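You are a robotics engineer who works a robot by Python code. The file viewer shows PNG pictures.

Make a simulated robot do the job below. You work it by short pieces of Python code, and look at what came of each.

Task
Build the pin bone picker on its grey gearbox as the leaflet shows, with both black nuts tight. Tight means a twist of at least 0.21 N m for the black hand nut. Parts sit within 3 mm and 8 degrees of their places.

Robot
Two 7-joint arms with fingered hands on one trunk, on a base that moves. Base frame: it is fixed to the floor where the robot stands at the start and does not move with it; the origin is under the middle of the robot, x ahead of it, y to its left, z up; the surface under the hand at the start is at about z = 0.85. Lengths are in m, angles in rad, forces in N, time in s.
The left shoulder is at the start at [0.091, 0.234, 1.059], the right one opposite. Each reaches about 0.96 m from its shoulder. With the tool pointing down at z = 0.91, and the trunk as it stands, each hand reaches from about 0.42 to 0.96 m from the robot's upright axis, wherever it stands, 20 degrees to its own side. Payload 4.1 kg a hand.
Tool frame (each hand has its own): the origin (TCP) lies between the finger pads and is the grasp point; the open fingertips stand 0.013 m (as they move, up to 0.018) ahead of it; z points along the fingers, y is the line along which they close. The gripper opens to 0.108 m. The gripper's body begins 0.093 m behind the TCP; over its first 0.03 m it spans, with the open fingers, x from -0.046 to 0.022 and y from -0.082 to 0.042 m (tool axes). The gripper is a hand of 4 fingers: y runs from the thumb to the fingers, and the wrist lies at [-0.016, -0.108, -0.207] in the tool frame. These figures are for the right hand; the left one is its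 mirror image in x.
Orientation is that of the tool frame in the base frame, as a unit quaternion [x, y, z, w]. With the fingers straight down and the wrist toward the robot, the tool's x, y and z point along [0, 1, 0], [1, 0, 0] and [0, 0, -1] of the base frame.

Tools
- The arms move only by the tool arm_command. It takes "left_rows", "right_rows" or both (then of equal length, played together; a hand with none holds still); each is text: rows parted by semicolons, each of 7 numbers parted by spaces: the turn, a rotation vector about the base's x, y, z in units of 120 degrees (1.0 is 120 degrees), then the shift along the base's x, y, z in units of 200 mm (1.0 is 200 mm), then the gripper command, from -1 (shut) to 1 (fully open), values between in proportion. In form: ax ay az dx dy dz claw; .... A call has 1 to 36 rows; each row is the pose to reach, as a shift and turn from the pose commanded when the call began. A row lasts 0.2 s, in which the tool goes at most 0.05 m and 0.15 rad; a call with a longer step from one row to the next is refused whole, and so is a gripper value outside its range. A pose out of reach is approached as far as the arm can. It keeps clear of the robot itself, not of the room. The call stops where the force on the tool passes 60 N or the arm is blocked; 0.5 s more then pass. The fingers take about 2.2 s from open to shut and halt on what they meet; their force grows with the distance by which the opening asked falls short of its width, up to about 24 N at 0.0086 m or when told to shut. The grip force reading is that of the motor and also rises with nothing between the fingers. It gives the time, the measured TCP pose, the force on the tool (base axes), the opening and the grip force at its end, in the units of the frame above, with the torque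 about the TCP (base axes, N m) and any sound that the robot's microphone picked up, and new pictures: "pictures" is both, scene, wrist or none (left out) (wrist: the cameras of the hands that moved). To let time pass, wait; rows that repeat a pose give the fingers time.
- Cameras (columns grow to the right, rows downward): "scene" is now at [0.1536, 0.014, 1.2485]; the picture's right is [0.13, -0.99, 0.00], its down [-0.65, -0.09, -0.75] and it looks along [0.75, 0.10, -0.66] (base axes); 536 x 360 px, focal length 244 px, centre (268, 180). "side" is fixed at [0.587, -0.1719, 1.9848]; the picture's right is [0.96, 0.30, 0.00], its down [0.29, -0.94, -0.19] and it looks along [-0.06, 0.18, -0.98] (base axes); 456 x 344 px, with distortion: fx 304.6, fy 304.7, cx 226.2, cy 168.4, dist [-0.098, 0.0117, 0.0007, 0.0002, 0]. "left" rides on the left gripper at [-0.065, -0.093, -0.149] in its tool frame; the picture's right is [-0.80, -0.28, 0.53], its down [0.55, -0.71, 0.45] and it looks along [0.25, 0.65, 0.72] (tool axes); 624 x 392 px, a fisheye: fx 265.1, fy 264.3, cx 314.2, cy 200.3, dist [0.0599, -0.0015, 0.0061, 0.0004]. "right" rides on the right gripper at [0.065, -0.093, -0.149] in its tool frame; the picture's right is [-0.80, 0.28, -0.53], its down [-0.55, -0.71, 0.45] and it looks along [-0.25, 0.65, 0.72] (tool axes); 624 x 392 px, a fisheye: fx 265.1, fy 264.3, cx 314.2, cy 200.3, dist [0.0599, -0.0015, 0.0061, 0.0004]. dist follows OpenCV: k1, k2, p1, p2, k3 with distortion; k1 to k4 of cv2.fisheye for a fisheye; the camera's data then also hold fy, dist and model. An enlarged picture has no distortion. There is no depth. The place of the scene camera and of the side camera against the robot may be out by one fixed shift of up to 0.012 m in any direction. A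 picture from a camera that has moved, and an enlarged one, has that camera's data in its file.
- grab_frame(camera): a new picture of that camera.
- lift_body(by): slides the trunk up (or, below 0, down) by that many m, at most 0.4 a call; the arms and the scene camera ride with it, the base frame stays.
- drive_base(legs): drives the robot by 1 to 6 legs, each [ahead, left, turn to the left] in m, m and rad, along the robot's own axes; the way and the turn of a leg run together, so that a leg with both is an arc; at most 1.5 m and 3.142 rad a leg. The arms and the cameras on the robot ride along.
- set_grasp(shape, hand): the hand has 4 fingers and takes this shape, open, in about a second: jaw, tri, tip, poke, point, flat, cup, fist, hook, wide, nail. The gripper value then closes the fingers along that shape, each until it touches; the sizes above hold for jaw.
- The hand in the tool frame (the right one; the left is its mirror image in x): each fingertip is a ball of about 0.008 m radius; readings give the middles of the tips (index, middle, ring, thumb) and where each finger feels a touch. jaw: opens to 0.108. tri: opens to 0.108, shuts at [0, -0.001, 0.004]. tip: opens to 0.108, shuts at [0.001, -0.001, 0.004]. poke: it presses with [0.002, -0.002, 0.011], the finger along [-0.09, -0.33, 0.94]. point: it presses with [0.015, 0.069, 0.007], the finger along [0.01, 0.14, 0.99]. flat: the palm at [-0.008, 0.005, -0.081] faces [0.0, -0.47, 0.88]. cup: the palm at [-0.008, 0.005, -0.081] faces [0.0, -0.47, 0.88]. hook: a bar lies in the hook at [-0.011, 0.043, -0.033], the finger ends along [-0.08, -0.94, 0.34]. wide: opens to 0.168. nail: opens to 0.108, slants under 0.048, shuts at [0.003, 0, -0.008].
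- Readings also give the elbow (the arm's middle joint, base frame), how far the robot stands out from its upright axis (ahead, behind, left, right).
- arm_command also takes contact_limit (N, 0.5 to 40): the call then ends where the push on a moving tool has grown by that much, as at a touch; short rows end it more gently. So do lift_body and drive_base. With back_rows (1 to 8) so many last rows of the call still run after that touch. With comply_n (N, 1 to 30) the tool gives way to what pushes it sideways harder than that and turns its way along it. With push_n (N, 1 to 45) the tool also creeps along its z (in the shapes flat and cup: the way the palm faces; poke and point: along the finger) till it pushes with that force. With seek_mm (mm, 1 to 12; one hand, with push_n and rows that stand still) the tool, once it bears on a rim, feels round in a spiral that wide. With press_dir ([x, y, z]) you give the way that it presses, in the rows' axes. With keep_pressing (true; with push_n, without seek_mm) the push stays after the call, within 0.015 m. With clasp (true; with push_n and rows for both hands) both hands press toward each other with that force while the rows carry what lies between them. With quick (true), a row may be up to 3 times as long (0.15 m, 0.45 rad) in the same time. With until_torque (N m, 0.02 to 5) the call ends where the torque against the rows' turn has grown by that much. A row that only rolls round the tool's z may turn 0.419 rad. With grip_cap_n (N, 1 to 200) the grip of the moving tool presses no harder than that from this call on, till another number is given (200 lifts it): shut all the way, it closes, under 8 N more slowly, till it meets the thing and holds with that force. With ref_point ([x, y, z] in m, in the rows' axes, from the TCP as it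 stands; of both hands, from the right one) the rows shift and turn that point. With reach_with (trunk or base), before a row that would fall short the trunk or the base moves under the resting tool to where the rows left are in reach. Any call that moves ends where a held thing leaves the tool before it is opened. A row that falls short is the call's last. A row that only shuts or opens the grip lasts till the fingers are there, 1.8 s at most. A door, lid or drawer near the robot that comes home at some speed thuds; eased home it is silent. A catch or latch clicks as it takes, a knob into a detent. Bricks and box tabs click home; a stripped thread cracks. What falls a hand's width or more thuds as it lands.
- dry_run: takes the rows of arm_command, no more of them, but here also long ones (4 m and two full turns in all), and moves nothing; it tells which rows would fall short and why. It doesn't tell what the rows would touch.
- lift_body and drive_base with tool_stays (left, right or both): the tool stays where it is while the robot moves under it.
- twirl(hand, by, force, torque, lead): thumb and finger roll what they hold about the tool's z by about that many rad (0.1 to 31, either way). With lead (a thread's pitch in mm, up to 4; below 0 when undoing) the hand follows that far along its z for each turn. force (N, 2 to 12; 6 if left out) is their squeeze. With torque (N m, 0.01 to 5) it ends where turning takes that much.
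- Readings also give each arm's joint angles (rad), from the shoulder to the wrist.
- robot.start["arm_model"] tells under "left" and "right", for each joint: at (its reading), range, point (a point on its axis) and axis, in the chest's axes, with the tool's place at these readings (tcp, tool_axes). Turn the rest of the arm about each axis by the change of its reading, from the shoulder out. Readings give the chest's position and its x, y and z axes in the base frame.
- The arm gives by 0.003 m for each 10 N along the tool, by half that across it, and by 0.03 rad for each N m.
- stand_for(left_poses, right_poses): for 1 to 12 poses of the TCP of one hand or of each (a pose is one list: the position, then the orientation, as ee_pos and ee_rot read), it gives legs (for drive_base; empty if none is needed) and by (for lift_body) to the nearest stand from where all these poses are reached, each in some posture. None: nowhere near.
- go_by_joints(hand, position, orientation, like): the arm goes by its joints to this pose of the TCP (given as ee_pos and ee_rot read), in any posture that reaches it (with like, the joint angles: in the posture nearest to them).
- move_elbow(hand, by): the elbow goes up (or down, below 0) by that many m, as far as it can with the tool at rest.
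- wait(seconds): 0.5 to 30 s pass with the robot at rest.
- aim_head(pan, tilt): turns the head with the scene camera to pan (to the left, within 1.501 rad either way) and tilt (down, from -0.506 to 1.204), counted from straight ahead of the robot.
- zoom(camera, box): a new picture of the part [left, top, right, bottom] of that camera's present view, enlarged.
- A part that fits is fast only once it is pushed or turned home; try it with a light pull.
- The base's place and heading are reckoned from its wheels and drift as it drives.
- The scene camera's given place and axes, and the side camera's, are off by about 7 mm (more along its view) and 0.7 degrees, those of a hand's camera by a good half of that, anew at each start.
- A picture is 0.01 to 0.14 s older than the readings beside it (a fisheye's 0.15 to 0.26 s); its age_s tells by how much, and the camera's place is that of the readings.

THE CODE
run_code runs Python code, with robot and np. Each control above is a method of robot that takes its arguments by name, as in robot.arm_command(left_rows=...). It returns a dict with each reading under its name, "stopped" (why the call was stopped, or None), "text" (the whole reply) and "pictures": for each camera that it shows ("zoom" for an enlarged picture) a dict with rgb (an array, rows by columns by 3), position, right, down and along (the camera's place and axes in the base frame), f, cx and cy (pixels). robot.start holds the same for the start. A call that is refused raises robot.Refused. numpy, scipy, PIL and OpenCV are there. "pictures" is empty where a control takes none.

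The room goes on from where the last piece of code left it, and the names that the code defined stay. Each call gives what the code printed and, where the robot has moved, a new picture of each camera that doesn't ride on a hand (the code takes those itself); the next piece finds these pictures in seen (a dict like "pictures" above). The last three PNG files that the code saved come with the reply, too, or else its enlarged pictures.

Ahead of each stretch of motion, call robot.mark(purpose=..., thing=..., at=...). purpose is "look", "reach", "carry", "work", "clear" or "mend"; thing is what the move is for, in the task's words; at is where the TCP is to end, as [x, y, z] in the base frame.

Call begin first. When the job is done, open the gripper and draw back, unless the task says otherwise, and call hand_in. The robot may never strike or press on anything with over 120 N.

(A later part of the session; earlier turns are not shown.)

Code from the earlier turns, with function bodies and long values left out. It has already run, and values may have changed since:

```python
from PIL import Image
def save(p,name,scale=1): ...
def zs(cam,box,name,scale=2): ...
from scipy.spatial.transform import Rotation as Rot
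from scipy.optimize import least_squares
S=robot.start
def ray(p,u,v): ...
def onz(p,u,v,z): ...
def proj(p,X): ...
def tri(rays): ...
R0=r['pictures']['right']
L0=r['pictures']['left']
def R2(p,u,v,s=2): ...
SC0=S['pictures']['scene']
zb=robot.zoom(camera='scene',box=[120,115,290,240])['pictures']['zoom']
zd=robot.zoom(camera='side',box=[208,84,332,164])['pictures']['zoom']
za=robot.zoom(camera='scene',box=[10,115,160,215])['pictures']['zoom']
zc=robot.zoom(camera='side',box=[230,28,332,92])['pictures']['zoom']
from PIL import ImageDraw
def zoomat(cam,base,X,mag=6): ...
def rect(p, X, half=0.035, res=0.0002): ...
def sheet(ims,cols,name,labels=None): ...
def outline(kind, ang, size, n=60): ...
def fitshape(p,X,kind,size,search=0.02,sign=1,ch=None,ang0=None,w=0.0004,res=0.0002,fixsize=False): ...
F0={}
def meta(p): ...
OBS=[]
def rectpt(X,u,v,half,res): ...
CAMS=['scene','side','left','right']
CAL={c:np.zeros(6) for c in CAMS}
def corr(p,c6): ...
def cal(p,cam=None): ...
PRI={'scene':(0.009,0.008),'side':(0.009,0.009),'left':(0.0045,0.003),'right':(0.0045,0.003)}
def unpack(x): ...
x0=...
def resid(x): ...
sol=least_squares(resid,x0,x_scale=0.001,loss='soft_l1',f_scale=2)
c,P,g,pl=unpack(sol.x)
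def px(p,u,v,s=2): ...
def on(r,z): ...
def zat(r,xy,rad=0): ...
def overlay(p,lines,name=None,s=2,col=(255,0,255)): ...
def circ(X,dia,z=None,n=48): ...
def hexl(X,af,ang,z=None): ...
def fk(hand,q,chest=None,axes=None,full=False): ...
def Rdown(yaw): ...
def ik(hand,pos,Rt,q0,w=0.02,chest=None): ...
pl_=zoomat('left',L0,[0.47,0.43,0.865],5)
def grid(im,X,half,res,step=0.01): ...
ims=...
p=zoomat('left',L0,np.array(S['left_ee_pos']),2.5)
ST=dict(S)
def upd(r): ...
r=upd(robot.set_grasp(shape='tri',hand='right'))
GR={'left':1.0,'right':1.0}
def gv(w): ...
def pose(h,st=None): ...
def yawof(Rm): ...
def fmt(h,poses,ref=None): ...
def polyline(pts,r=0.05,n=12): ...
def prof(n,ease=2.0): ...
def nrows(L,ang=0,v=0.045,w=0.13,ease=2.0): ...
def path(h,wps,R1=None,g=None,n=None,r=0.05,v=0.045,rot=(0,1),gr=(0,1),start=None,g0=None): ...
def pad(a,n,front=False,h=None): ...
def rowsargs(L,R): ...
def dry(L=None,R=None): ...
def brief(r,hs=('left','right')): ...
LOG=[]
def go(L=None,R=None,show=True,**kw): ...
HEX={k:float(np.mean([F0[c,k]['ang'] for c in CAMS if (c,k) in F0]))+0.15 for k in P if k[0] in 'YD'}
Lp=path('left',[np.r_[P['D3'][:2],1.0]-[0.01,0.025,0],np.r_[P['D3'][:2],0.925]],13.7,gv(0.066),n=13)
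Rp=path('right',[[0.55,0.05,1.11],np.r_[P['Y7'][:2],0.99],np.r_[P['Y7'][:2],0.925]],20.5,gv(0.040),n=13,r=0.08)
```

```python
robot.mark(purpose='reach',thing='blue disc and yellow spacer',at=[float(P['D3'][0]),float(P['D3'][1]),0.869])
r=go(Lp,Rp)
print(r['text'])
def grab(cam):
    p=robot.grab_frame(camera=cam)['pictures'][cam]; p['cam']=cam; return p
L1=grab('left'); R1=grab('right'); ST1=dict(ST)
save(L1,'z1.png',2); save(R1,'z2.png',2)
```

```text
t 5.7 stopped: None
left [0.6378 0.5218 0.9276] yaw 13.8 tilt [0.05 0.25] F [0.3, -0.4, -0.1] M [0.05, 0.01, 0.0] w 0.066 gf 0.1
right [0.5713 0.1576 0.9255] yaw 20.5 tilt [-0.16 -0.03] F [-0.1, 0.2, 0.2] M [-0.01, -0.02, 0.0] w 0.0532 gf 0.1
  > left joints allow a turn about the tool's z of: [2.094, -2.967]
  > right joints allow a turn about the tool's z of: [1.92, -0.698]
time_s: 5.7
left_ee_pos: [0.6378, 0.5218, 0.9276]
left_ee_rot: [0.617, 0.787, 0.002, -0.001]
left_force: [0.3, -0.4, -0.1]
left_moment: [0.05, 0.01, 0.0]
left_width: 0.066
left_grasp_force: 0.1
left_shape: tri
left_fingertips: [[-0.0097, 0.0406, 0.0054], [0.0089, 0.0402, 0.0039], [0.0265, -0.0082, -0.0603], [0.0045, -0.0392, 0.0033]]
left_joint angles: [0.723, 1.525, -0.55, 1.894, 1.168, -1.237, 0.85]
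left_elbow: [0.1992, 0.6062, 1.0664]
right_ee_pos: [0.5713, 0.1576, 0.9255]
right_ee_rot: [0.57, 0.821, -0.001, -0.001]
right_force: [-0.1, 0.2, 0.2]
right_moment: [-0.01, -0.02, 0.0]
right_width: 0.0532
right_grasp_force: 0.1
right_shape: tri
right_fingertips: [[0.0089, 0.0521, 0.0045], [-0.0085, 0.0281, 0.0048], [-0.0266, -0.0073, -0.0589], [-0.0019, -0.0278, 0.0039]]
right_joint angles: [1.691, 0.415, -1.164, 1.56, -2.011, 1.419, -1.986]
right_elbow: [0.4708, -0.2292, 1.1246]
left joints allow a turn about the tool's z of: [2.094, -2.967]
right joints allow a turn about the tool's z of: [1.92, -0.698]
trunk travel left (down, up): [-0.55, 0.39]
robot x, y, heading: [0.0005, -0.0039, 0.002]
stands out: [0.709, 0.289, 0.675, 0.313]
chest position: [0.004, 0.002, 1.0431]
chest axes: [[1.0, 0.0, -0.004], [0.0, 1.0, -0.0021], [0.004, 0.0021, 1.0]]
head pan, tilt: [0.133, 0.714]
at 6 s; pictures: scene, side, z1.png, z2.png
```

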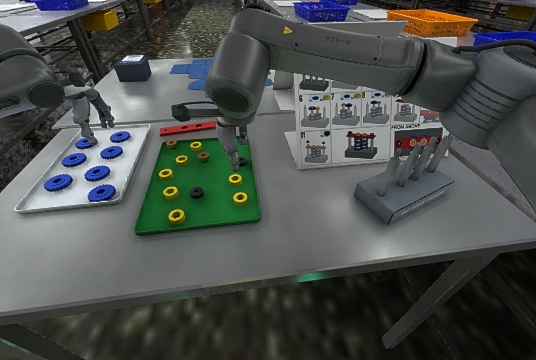

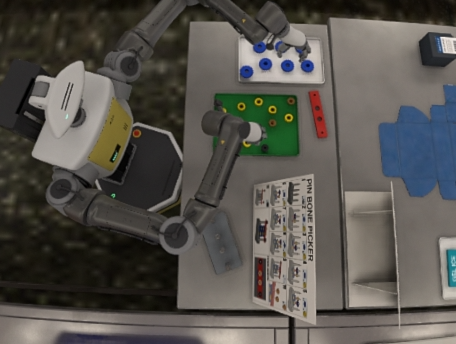

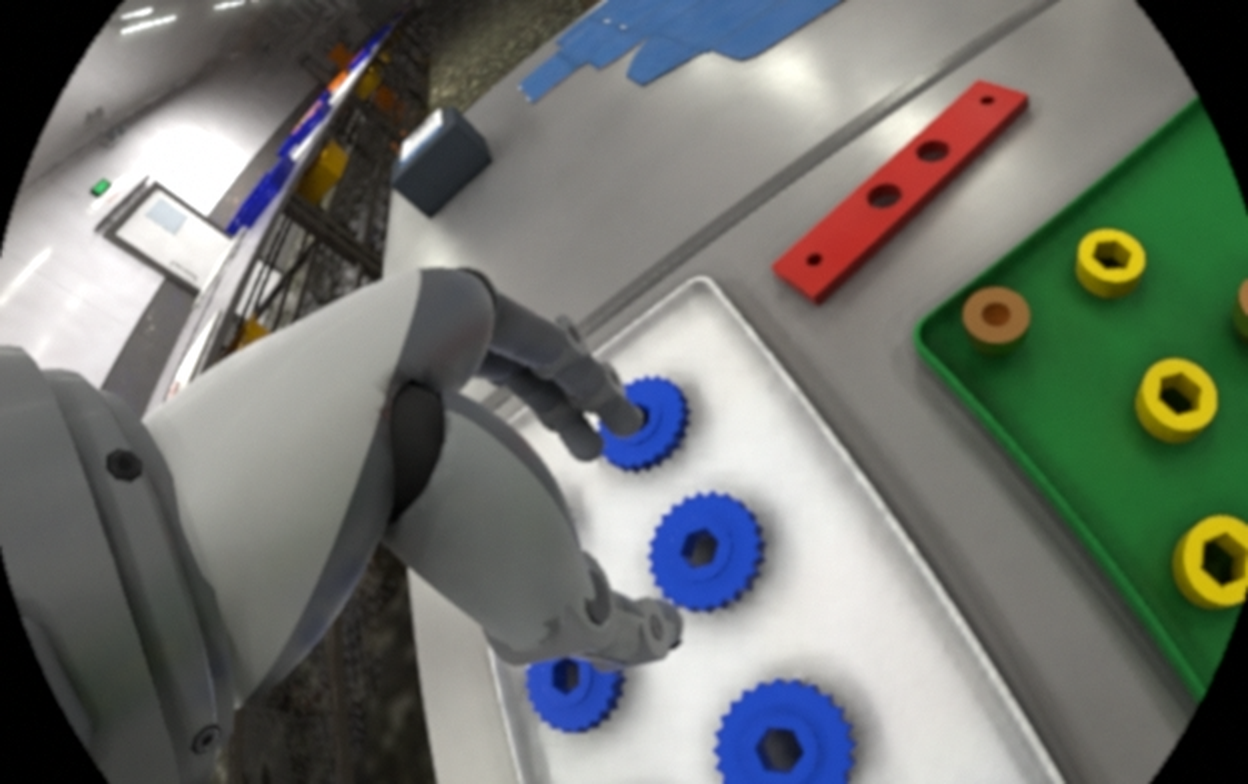

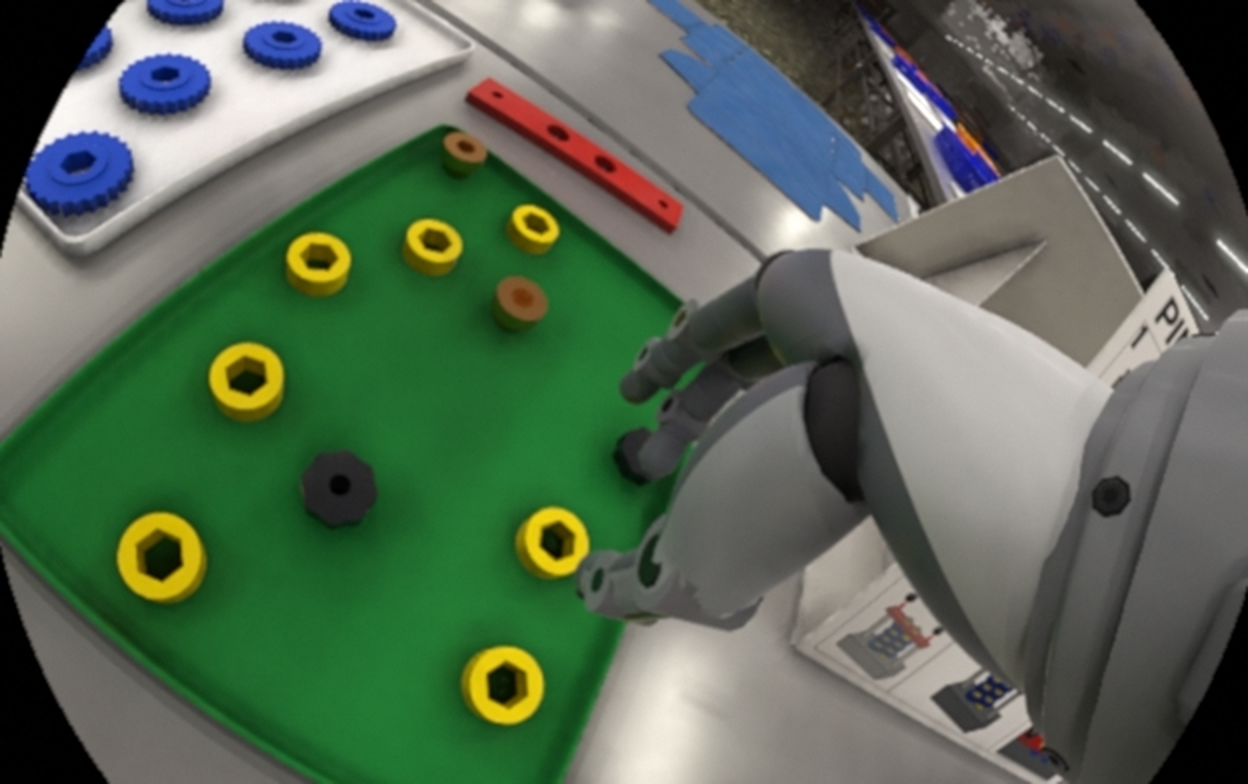

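```python
SHAPE=lambda k:('hex',0.0164) if k[0] in 'YD' else ('circ',{'N':0.0083,'B':0.0125}.get(k[0],0.0093 if k in('Ph1','Ph4') else 0.0205))
SHOT={}
OBS=[o if len(o)==6 else (*o,o[0]+'0') for o in OBS]
def addshot(cam,base,keys,sid,search=0.006,name=None,add=True):
    ims=[];lb=[];out={}
    for k in keys:
        p=zoomat(cam,cal(base,cam),P[k],6); kind,size=SHAPE(k)
        f=fitshape(cal(p),P[k],kind,size,search=search); out[k]=f
        print(sid,k,np.round((f['C']-P[k])*1000,2)[:2],round(f['ang'],1),round(f['size'],2),round(f['score'],2))
        if add: OBS.append((cam,meta(p),k,f['uv'],0.2,sid))
        ims.append(rect(cal(p),f['C'],0.02,0.0002)); lb.append(k)
    if name: sheet(ims,6,name,lb)
    return out
addshot('left',L1,['D3','D2','Ph1','Ph2','Ph3','Ph4','B2','Y5','Y4','Y3'],'left1',name='z1.png')
addshot('right',R1,['Y1','Y2','Y3','Y4','Y5','Y6','Y7','N1','B1','B2','D1','D2','Ph2','Ph3'],'right1',name='z2.png');
def BA(sp=0.0004,sr=0.0015,verbose=True):
    global P,GB,PL
    sids=sorted({o[5] for o in OBS if o[0] in('left','right')})
    n0=len(x0); xi=np.r_[sol.x[:n0],np.zeros(6*len(sids))]
    def res(x):
        c,P_,g,pl=unpack(x[:n0]); r=[]; so={s:x[n0+6*i:n0+6*i+6] for i,s in enumerate(sids)}; cache={}
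        for cam,m,k,uv,s,sid in OBS:
            key=(sid,)
            if key not in cache:
                q=corr(m,c[cam]+so.get(sid,0)); cache[key]=(q['position'],np.stack([q['right'],q['down'],q['along']],1))
            o,Rm=cache[key]; v=Rm.T@(P_[k]-o); d=np.array([(uv[0]-m['cx'])/m['f'],(uv[1]-m['cy'])/m['f'],1]); d/=np.linalg.norm(d)
            e=v-d*(v@d); r+=list(e*1000/s)
        for cam in CAMS: r+=list(c[cam][:3]/PRI[cam][0])+list(c[cam][3:]/PRI[cam][1])
        for s in sids: r+=list(so[s][:3]/sr)+list(so[s][3:]/sp)
        return np.array(r)
    s=least_squares(res,xi,x_scale=0.001,loss='soft_l1',f_scale=2)
    c,P_,g,pl=unpack(s.x[:n0]); sol.x=s.x[:n0]
    CAL.update(c); old=P; P=P_; GB=g; PL=pl
    if verbose:
        print('rms',np.sqrt((s.fun**2).mean()))
        for cam in CAMS: print(cam,np.degrees(c[cam][:3]),c[cam][3:]*1000)
        for i,sd in enumerate(sids): v=s.x[n0+6*i:n0+6*i+6]; print(sd,np.degrees(v[:3]).round(3),(v[3:]*1000).round(2))
        for k in ['Y7','D3','SA','Ph2']: print(k,P[k],(P[k]-old[k])*1000)
        print(g,np.degrees(g[2])); print(np.sqrt(np.diag(np.linalg.inv(s.jac.T@s.jac)))[24:41]*1000)
BA()
```

```text
left1 D3 [-0.06  0.03] 30.5 16.78 1.92
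left1 D2 [-0.06  0.27] 16.3 16.86 2.01
left1 Ph1 [-0.45  0.2 ] 0.8 9.4 2.3
left1 Ph2 [-0.5   0.42] 0.9 20.63 1.76
left1 Ph3 [-0.47  0.47] 1.8 20.59 1.74
left1 Ph4 [-0.59  0.7 ] 3.1 9.23 2.2
left1 B2 [-0.02  0.41] 0.9 12.62 1.61
left1 Y5 [-0.1   0.42] 9.3 16.4 2.55
left1 Y4 [0.08 0.45] 21.1 16.49 2.52
left1 Y3 [0.16 0.26] 27.1 16.39 2.6
right1 Y1 [-2.62 -0.17] 2.0 16.56 2.62
right1 Y2 [-2.66 -0.4 ] 8.3 16.47 2.68
right1 Y3 [-2.75 -0.82] 27.2 16.49 2.41
right1 Y4 [-2.96 -0.9 ] 21.0 16.48 2.43
right1 Y5 [-3.28 -1.03] 9.2 16.44 2.44
right1 Y6 [-2.86 -0.28] 46.7 16.62 2.67
right1 Y7 [-2.9  -0.41] 36.7 16.58 2.74
right1 N1 [-2.7  -0.26] 1.3 8.6 2.26
right1 B1 [-2.77 -0.56] 3.5 12.49 0.85
right1 B2 [-3.22 -1.34] 1.5 12.5 2.05
right1 D1 [-2.36 -1.01] 50.3 16.38 1.81
right1 D2 [-2.59 -1.5 ] 16.2 16.15 2.04
right1 Ph2 [-4.03 -1.69] 3.1 20.37 1.83
right1 Ph3 [-4.02 -1.54] 1.4 20.38 1.82
rms 0.2866692962210174
scene [ 0.0139 -0.4273 -0.2992] [-3.1604  4.7566 -5.4376]
side [ 0.0739  0.32   -0.2371] [-2.5791  1.5059 -0.4214]
left [-0.0289 -0.1551 -0.4019] [ 0.6735 -1.7434 -1.1459]
right [-0.1145 -0.2125  0.2023] [1.0439 0.3087 2.2422]
left0 [-0.004 -0.009 -0.03 ] [-0.02 -0.16  0.09]
left1 [ 0.001 -0.008 -0.006] [ 0.03  0.12 -0.11]
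right0 [-0.101 -0.036  0.016] [-0.05  0.17 -0.19]
right1 [0.083 0.014 0.005] [ 0.07 -0.16  0.23]
Y7 [0.5724 0.158  0.8681] [ 0.0485 -1.1841 -0.5312]
D3 [0.6371 0.5233 0.8681] [-0.7876 -0.6061 -0.5313]
SA [ 0.5731 -0.2083  0.9989] [ 1.0932 -1.6957 -0.3645]
Ph2 [0.7978 0.3797 0.8618] [-0.2282 -0.3421 -0.5756]
[ 0.5864 -0.2263 -0.9322  0.0224  0.0799  0.9989  1.0036] -53.4133236550387
[2.1961 2.2131 2.211  2.2007 2.2194 1.9876 2.0004 3.3997 0.0767 0.1607 2.2407 2.2438 2.0592 2.151  2.8809 1.6514 1.6627]
at 6 s; pictures: z1.png, z2.png
```

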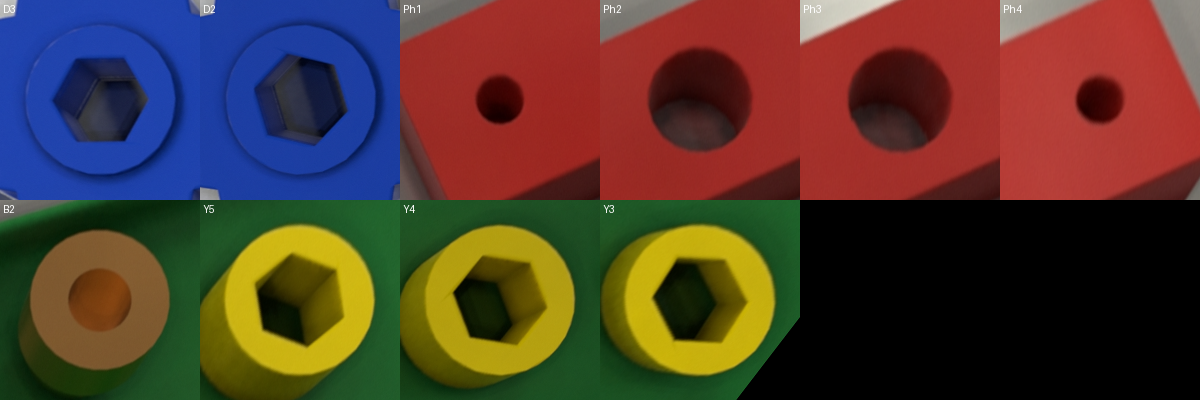

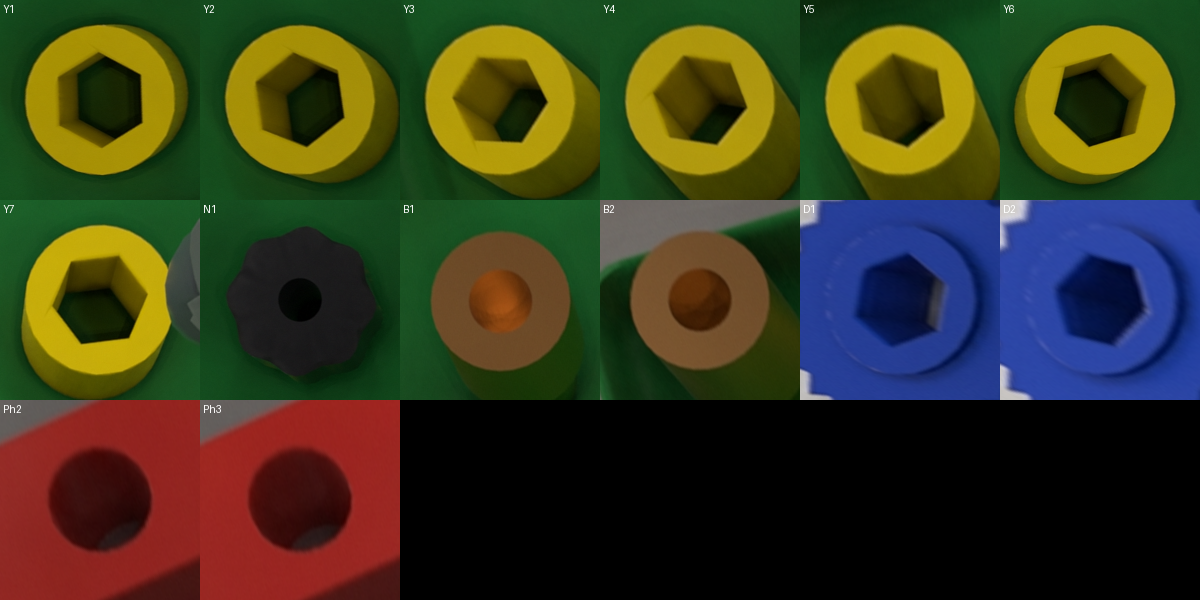

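```python
def tipsW(h,st=None):
    st=st or ST; p,Rm=pose(h,st); return p+np.array(st[h+'_fingertips'])@Rm.T
def sphere_outline(p,C,r):
    o=p['position']; d=(C-o); D=np.linalg.norm(d); d/=D; a=np.cross(d,[0,0,1.]); a/=np.linalg.norm(a); b=np.cross(d,a)
    t=np.linspace(0,2*np.pi,49); return C+r*(np.outer(np.cos(t),a)+np.outer(np.sin(t),b))
for h,B,nm in(('left',L1,'z1.png'),('right',R1,'z2.png')):
    p=cal(zoomat(h,B,pose(h)[0],4))
    overlay(p,[sphere_outline(p,C,0.008) for C in tipsW(h)],nm,s=2)
```

```text
at 6 s; pictures: z1.png, z2.png
```

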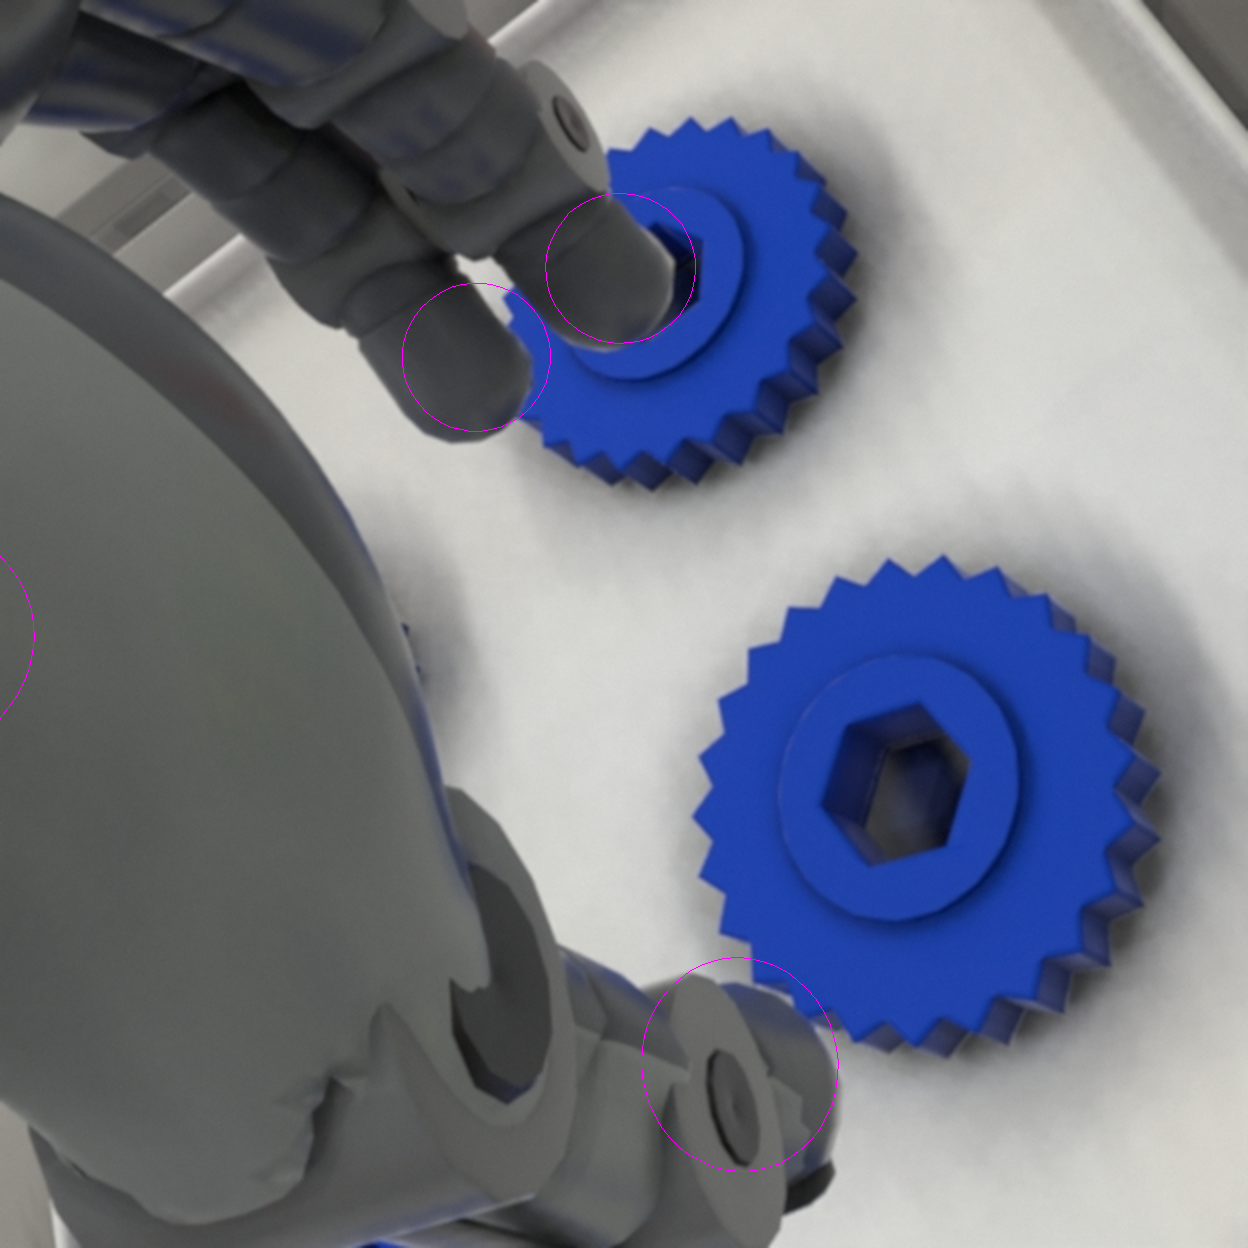

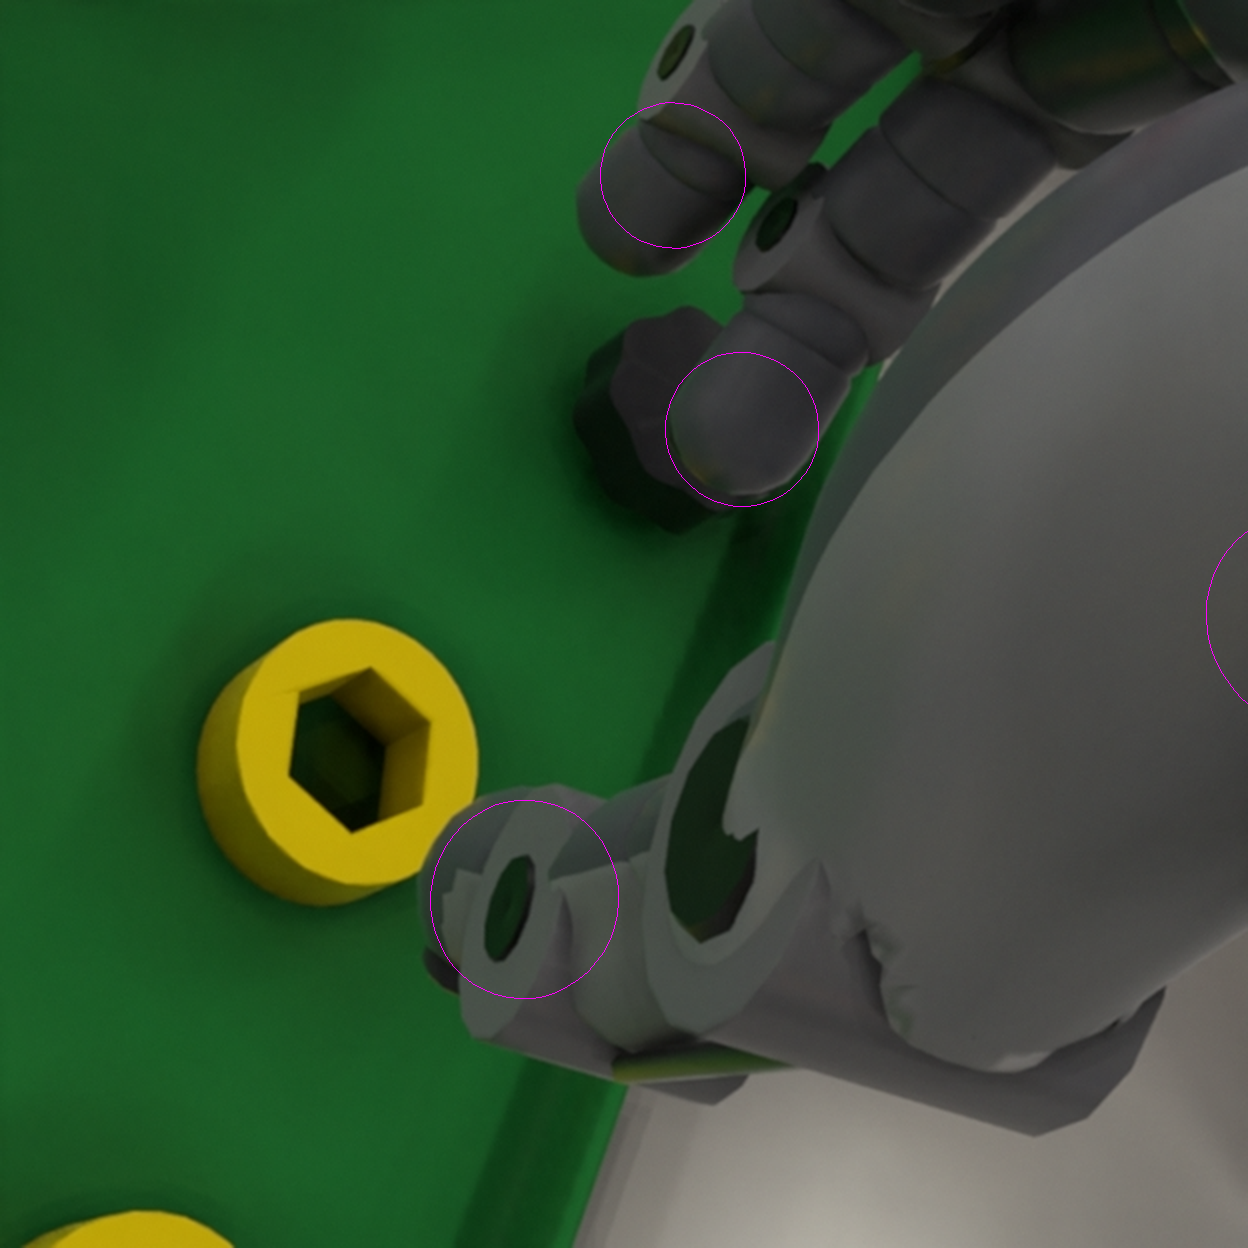

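```python
r=upd(robot.wait(seconds=0.5)); print(r['text'])
```

```text
time_s: 6.6
left_ee_pos: [0.6357, 0.5217, 0.9255]
left_ee_rot: [0.617, 0.787, 0.001, 0.0]
left_force: [-0.2, -0.2, 0.2]
left_mean force: [0.26, -0.15, 0.26]
left_moment: [0.0, -0.01, -0.04]
left_width: 0.066
left_grasp_force: 0.0
left_shape: tri
left_fingertips: [[-0.0097, 0.0406, 0.0054], [0.0089, 0.0402, 0.0039], [0.0265, -0.0082, -0.0603], [0.0045, -0.0392, 0.0033]]
left_joint angles: [0.723, 1.525, -0.55, 1.892, 1.169, -1.237, 0.848]
left_elbow: [0.1992, 0.6062, 1.0664]
right_ee_pos: [0.5713, 0.158, 0.9252]
right_ee_rot: [0.57, 0.821, -0.002, -0.001]
right_force: [0.2, 0.1, 1.0]
right_mean force: [0.39, -0.09, 0.18]
right_moment: [-0.01, -0.02, 0.02]
right_width: 0.0411
right_grasp_force: 0.1
right_shape: tri
right_fingertips: [[0.0089, 0.0313, 0.0041], [-0.0099, 0.0259, 0.0043], [-0.0272, -0.0077, -0.0598], [-0.0011, -0.0244, 0.003]]
right_joint angles: [1.691, 0.415, -1.164, 1.56, -2.011, 1.419, -1.986]
right_elbow: [0.4724, -0.2309, 1.1273]
trunk travel left (down, up): [-0.55, 0.39]
robot x, y, heading: [0.0005, -0.0039, 0.002]
stands out: [0.709, 0.289, 0.675, 0.313]
chest position: [0.0041, 0.0023, 1.043]
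chest axes: [[1.0, 0.0, -0.0041], [0.0, 1.0, -0.0024], [0.0041, 0.0024, 1.0]]
head pan, tilt: [0.133, 0.714]
at 7 s; pictures: scene, side
```

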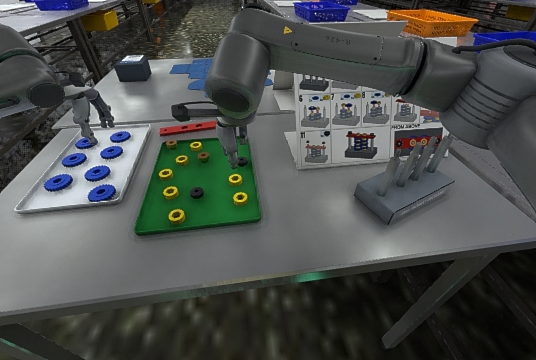

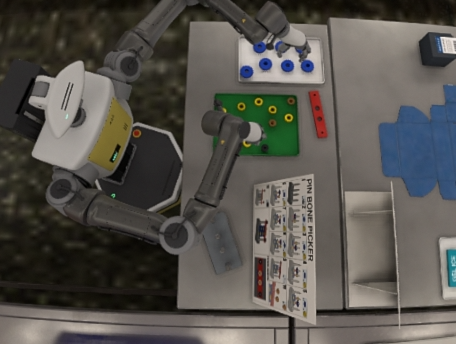

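```python
L2=grab('left'); R2p=grab('right')
for h,B,st in(('left',L1,ST1),('left',L2,ST),('right',R1,ST1),('right',R2p,ST),('left',L0,S),('right',R0,S)):
    p,Rm=pose(h,st); print(h,B['position'],Rm.T@(B['position']-p),Rm.T@B['along'],Rm.T@B['right'])
addshot('left',L2,['D3','D2','Ph1','Ph4','Y5','Y3'],'left2',add=False);
addshot('right',R2p,['Y1','Y3','Y5','Y6','Y7','N1'],'right2',add=False);
```

```text
left [0.5626 0.4361 1.075 ] [-0.0647 -0.0932 -0.1478] [0.2464 0.6502 0.7187] [-0.7987 -0.2839  0.5305]
left [0.5632 0.4368 1.0755] [-0.065  -0.0904 -0.1502] [0.2488 0.6492 0.7188] [-0.7971 -0.2843  0.5328]
right [0.4605 0.1871 1.0759] [ 0.0664 -0.0939 -0.1501] [-0.2503  0.6475  0.7198] [-0.7971  0.2842 -0.5328]
right [0.4603 0.1873 1.0761] [ 0.0662 -0.0944 -0.1505] [-0.2495  0.6487  0.7189] [-0.7976  0.2833 -0.5326]
left [0.4838 0.2868 1.3179] [-0.0654 -0.0911 -0.1486] [0.2487 0.6473 0.7205] [-0.7981 -0.2845  0.5311]
right [ 0.4532 -0.0697  1.3169] [ 0.0658 -0.0927 -0.1493] [-0.2463  0.6509  0.7181] [-0.7987  0.2832 -0.5307]
left2 D3 [ 0.46 -0.13] 30.7 16.79 1.92
left2 D2 [ 0.4  -0.08] 16.5 16.86 2.04
left2 Ph1 [ 0.13 -0.16] 1.5 9.43 2.33
left2 Ph4 [0.08 0.1 ] 1.1 9.24 2.21
left2 Y5 [ 0.32 -0.  ] 9.2 16.43 2.58
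left2 Y3 [0.45 0.  ] 27.2 16.42 2.64
right2 Y1 [-0.2 -0.2] 2.1 16.58 2.61
right2 Y3 [-0.31 -0.44] 27.2 16.5 2.37
right2 Y5 [-0.66 -0.73] 9.4 16.49 2.41
right2 Y6 [-0.36 -0.21] 46.6 16.66 2.74
right2 Y7 [-0.37 -0.26] 36.9 16.59 2.7
right2 N1 [-0.24 -0.2 ] 56.4 8.61 2.28
at 7 s; pictures: 169_zoom.png, 170_zoom.png, 171_zoom.png
```

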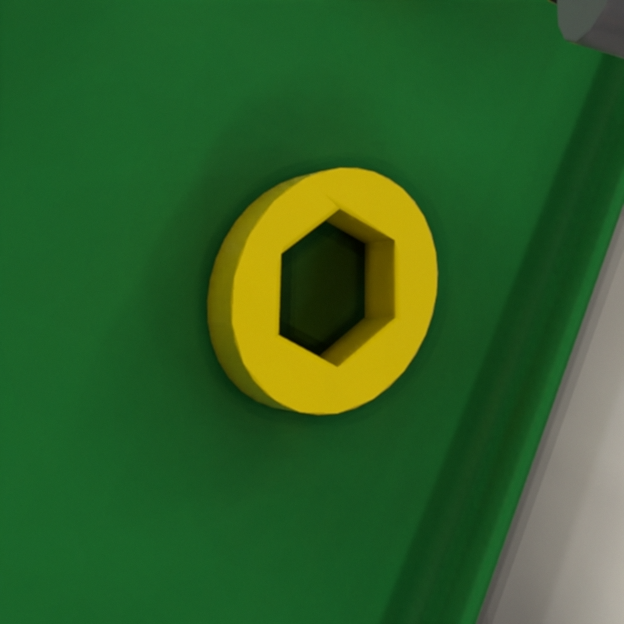

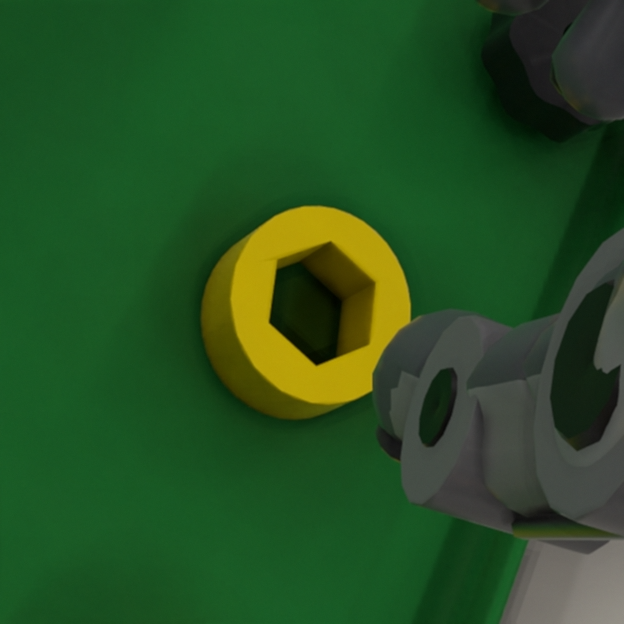

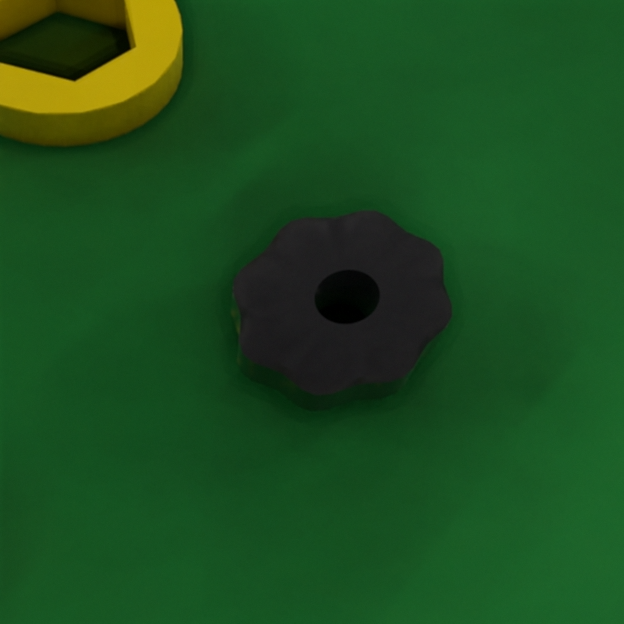

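```python
MS={'left':[],'right':[]}
def camR(B):
    U,_,Vt=np.linalg.svd(np.stack([B['right'],B['down'],B['along']],1)); return U@Vt
MIR=np.diag([-1.,1,1])
smp=[]
for h,B,st in(('left',L1,ST1),('left',L2,ST),('right',R1,ST1),('right',R2p,ST),('left',L0,S),('right',R0,S)):
    p,Rm=pose(h,st); M=Rm.T@camR(B); smp.append(M if h=='right' else MIR@M@MIR)
Mr=Rot.from_matrix(np.array(smp)).mean().as_matrix(); print(Mr)
MOUNT={'right':(np.array([0.065,-0.093,-0.149]),Mr),'left':(np.array([-0.065,-0.093,-0.149]),MIR@Mr@MIR)}
def toolfrom(h,B):
    t,M=MOUNT[h]; Rm=camR(B)@M.T; return B['position']-Rm@t,Rm
CUR={}; PIC={}
def look(h):
    PIC[h]=grab(h); CUR[h]=toolfrom(h,PIC[h]); return CUR[h]
_pose_read=pose
def pose(h,st=None):
    return _pose_read(h,st) if st is not None else CUR[h]
def go(L=None,R=None,show=True,**kw):
    r=robot.arm_command(**rowsargs(L,R),**kw); upd(r); LOG.append({k:v for k,v in r.items() if k!='pictures'})
    if L: GR['left']=L[-1][2]
    if R: GR['right']=R[-1][2]
    look('left'); look('right')
    if show: brief(r,[h for h,a in(('left',L),('right',R)) if a],{'left':L,'right':R})
    return r
def brief(r,hs=('left','right'),tg=None):
    print('t',r.get('time_s'),'stopped:',r['stopped'],'chest z',r['chest position'][2])
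    for h in hs:
        p,Rm=pose(h); e='' if not tg or not tg.get(h) else 'err '+str(((p-tg[h][-1][0])*1000).round(1))
        print(h,p,e,'yaw %.1f tilt'%yawof(Rm),np.degrees(Rm[:2,2]).round(2),'F',r.get(h+'_mean force',r[h+'_force']),'M',r[h+'_moment'],'w',r[h+'_width'],'gf',r[h+'_grasp_force'],'elb',np.round(r[h+'_elbow'],2))
    known=('time_s','left_','right_','trunk t','robot x','stands out','chest','head pan','left joints allow','right joints allow')
    for ln in r['text'].split('\n'):
        if not ln.startswith(known) or 'touch' in ln: print('  >',ln)
print(look('left')[0],look('right')[0],yawof(CUR['left'][1]),yawof(CUR['right'][1]),CUR['left'][1][:2,2],CUR['right'][1][:2,2])
def gpos(k,yaw,z,dy=0.001): return np.r_[P[k][:2],z]-Rdown(yaw)[:,1]*dy
Lp=path('left',[gpos('D3',13.7,0.90),gpos('D3',13.7,0.874)],13.7,n=4)
Rp=path('right',[gpos('Y7',20.5,0.90),gpos('Y7',20.5,0.874)],20.5,n=4)
r=go(Lp,Rp)
Lp=path('left',[gpos('D3',13.7,0.865)],13.7,n=6)
Rp=path('right',[gpos('Y7',20.5,0.865)],20.5,n=6)
r=go(Lp,Rp,contact_limit=2.5)
print(ST['left_fingertips'],ST['right_fingertips'])
for h,nm in(('left','z1.png'),('right','z2.png')): save(zoomat(h,PIC[h],pose(h)[0],4),nm,1.3)
```

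```text
[[-0.7979 -0.5493 -0.2484]
 [ 0.2839 -0.7059  0.649 ]
 [-0.5318  0.4473  0.7192]]
[0.6382 0.5225 0.9268] [0.5696 0.1584 0.9268] 13.77651696890781 20.41354988141267 [0.001  0.0027] [-0.0036 -0.0031]
t 8.0 stopped: None chest z 1.043
left [0.6356 0.5215 0.8731] err [-0.5 -1.5 -0.9] yaw 13.8 tilt [-0.13  0.05] F [-0.9, 0.9, 1.2] M [0.0, 0.02, 0.01] w 0.066 gf 0.2 elb [0.19 0.61 1.04]
right [0.5731 0.1574 0.8734] err [ 1.6 -0.2 -0.6] yaw 20.5 tilt [0.19 0.36] F [0.3, -0.4, -1.3] M [0.01, 0.02, -0.01] w 0.0416 gf 0.0 elb [ 0.47 -0.23  1.1 ]
  > left_touch: [-, -, -, [0.0033, -0.0401, 0.0101]]
t 9.4 stopped: stopped in row 4 (left hand): the force on the tool changed by as much as was asked; the commanded pose now lies on the row's line, as far along as the tool got chest z 1.043
left [0.6349 0.5239 0.8717] err [-1.2  0.8  6.7] yaw 13.8 tilt [-0.2   0.03] F [0.9, 0.0, 1.7] M [0.0, 0.07, 0.02] w 0.0663 gf 0.0 elb [0.2  0.6  1.05]
right [0.5718 0.1587 0.8713] err [0.3 1.1 6.3] yaw 20.4 tilt [0.18 0.32] F [0.1, -0.6, 0.2] M [0.02, 0.01, 0.01] w 0.0416 gf 0.1 elb [ 0.47 -0.23  1.1 ]
  > left_touch: [-, -, -, [0.0033, -0.0407, 0.0097]]
  > stopped in row 4 (left hand): the force on the tool changed by as much as was asked; the commanded pose now lies on the row's line, as far along as the tool got
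[[-0.0097, 0.0406, 0.0054], [0.0089, 0.0402, 0.0039], [0.0265, -0.0082, -0.0603], [0.0042, -0.0406, 0.0031]] [[0.0088, 0.027, 0.0042], [-0.0092, 0.028, 0.0041], [-0.0272, -0.0082, -0.0587], [-0.0019, -0.0278, 0.0034]]
at 9 s; pictures: scene, side, z1.png, z2.png
```

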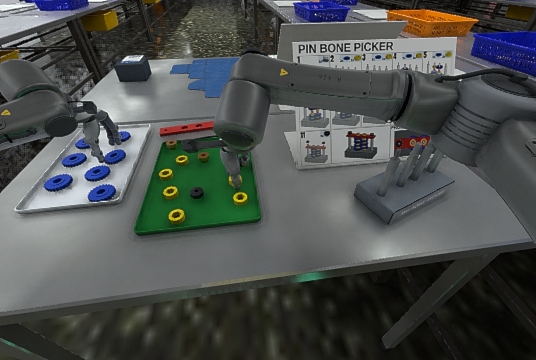

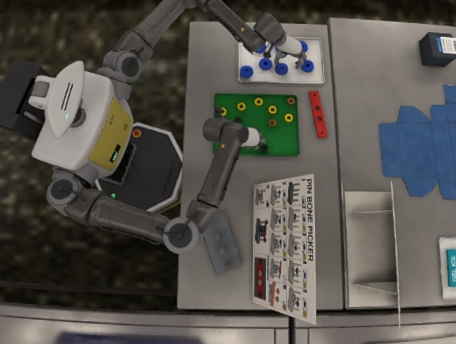

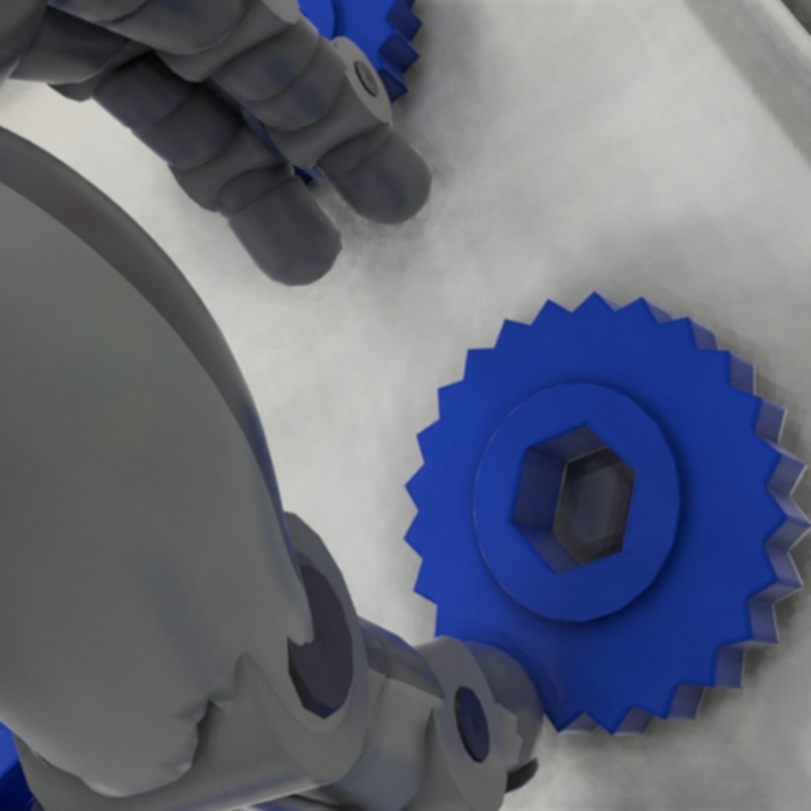

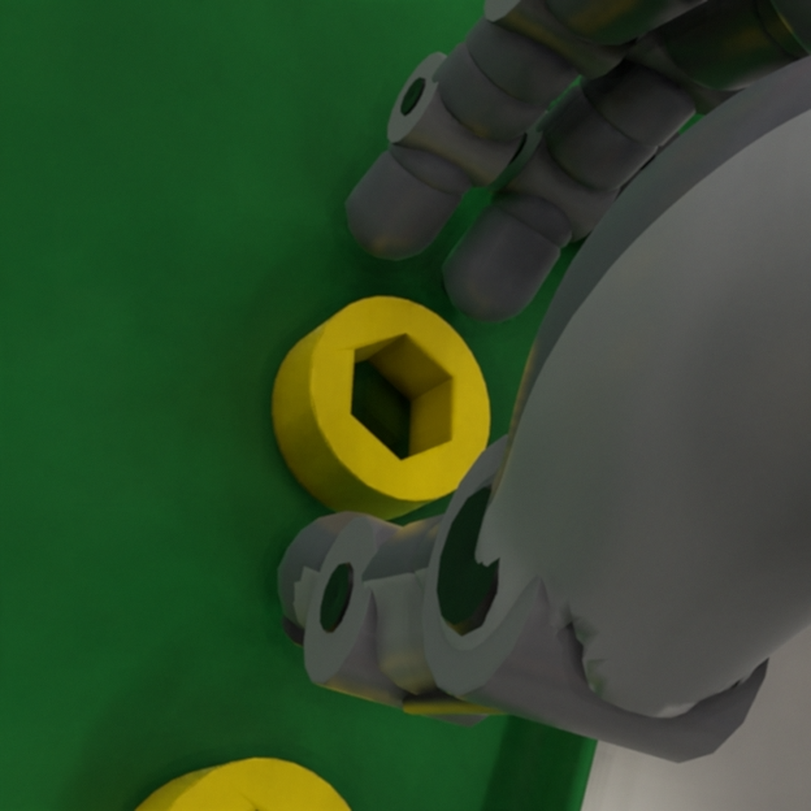

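```python
SC=grab('scene'); SD=grab('side')
for cam,B in(('left',PIC['left']),('scene',SC),('side',SD)):
    p=zoomat(cam,cal(B),P['D3'],4); f=fitshape(cal(p),P['D3'],'hex',0.0166,search=0.035); print(cam,(f['C']-P['D3'])*1000,f['ang'],f['size'],f['score'])
    overlay(cal(p),[circ(P['D3'],0.055,0.8666)]+[sphere_outline(cal(p),C,0.008) for C in tipsW('left')],'z_%s.png'%cam,s=2)
print(tipsW('left'))
```

```text
left [-20.827  -21.2105   0.    ] 35.388506383710165 17.16523249860823 1.4260110771136583
scene [-18.1403 -19.6243   0.    ] 38.260210266294045 16.656667336226356 1.5019097821470409
side [-20.4117 -21.2083   0.    ] 36.61008552730056 16.230604650559375 1.434003893650797
[[0.6771 0.5243 0.8678]
 [0.6724 0.5423 0.8694]
 [0.6215 0.548  0.9338]
 [0.5949 0.5188 0.8705]]
at 9 s; pictures: z_left.png, z_scene.png, z_side.png
```

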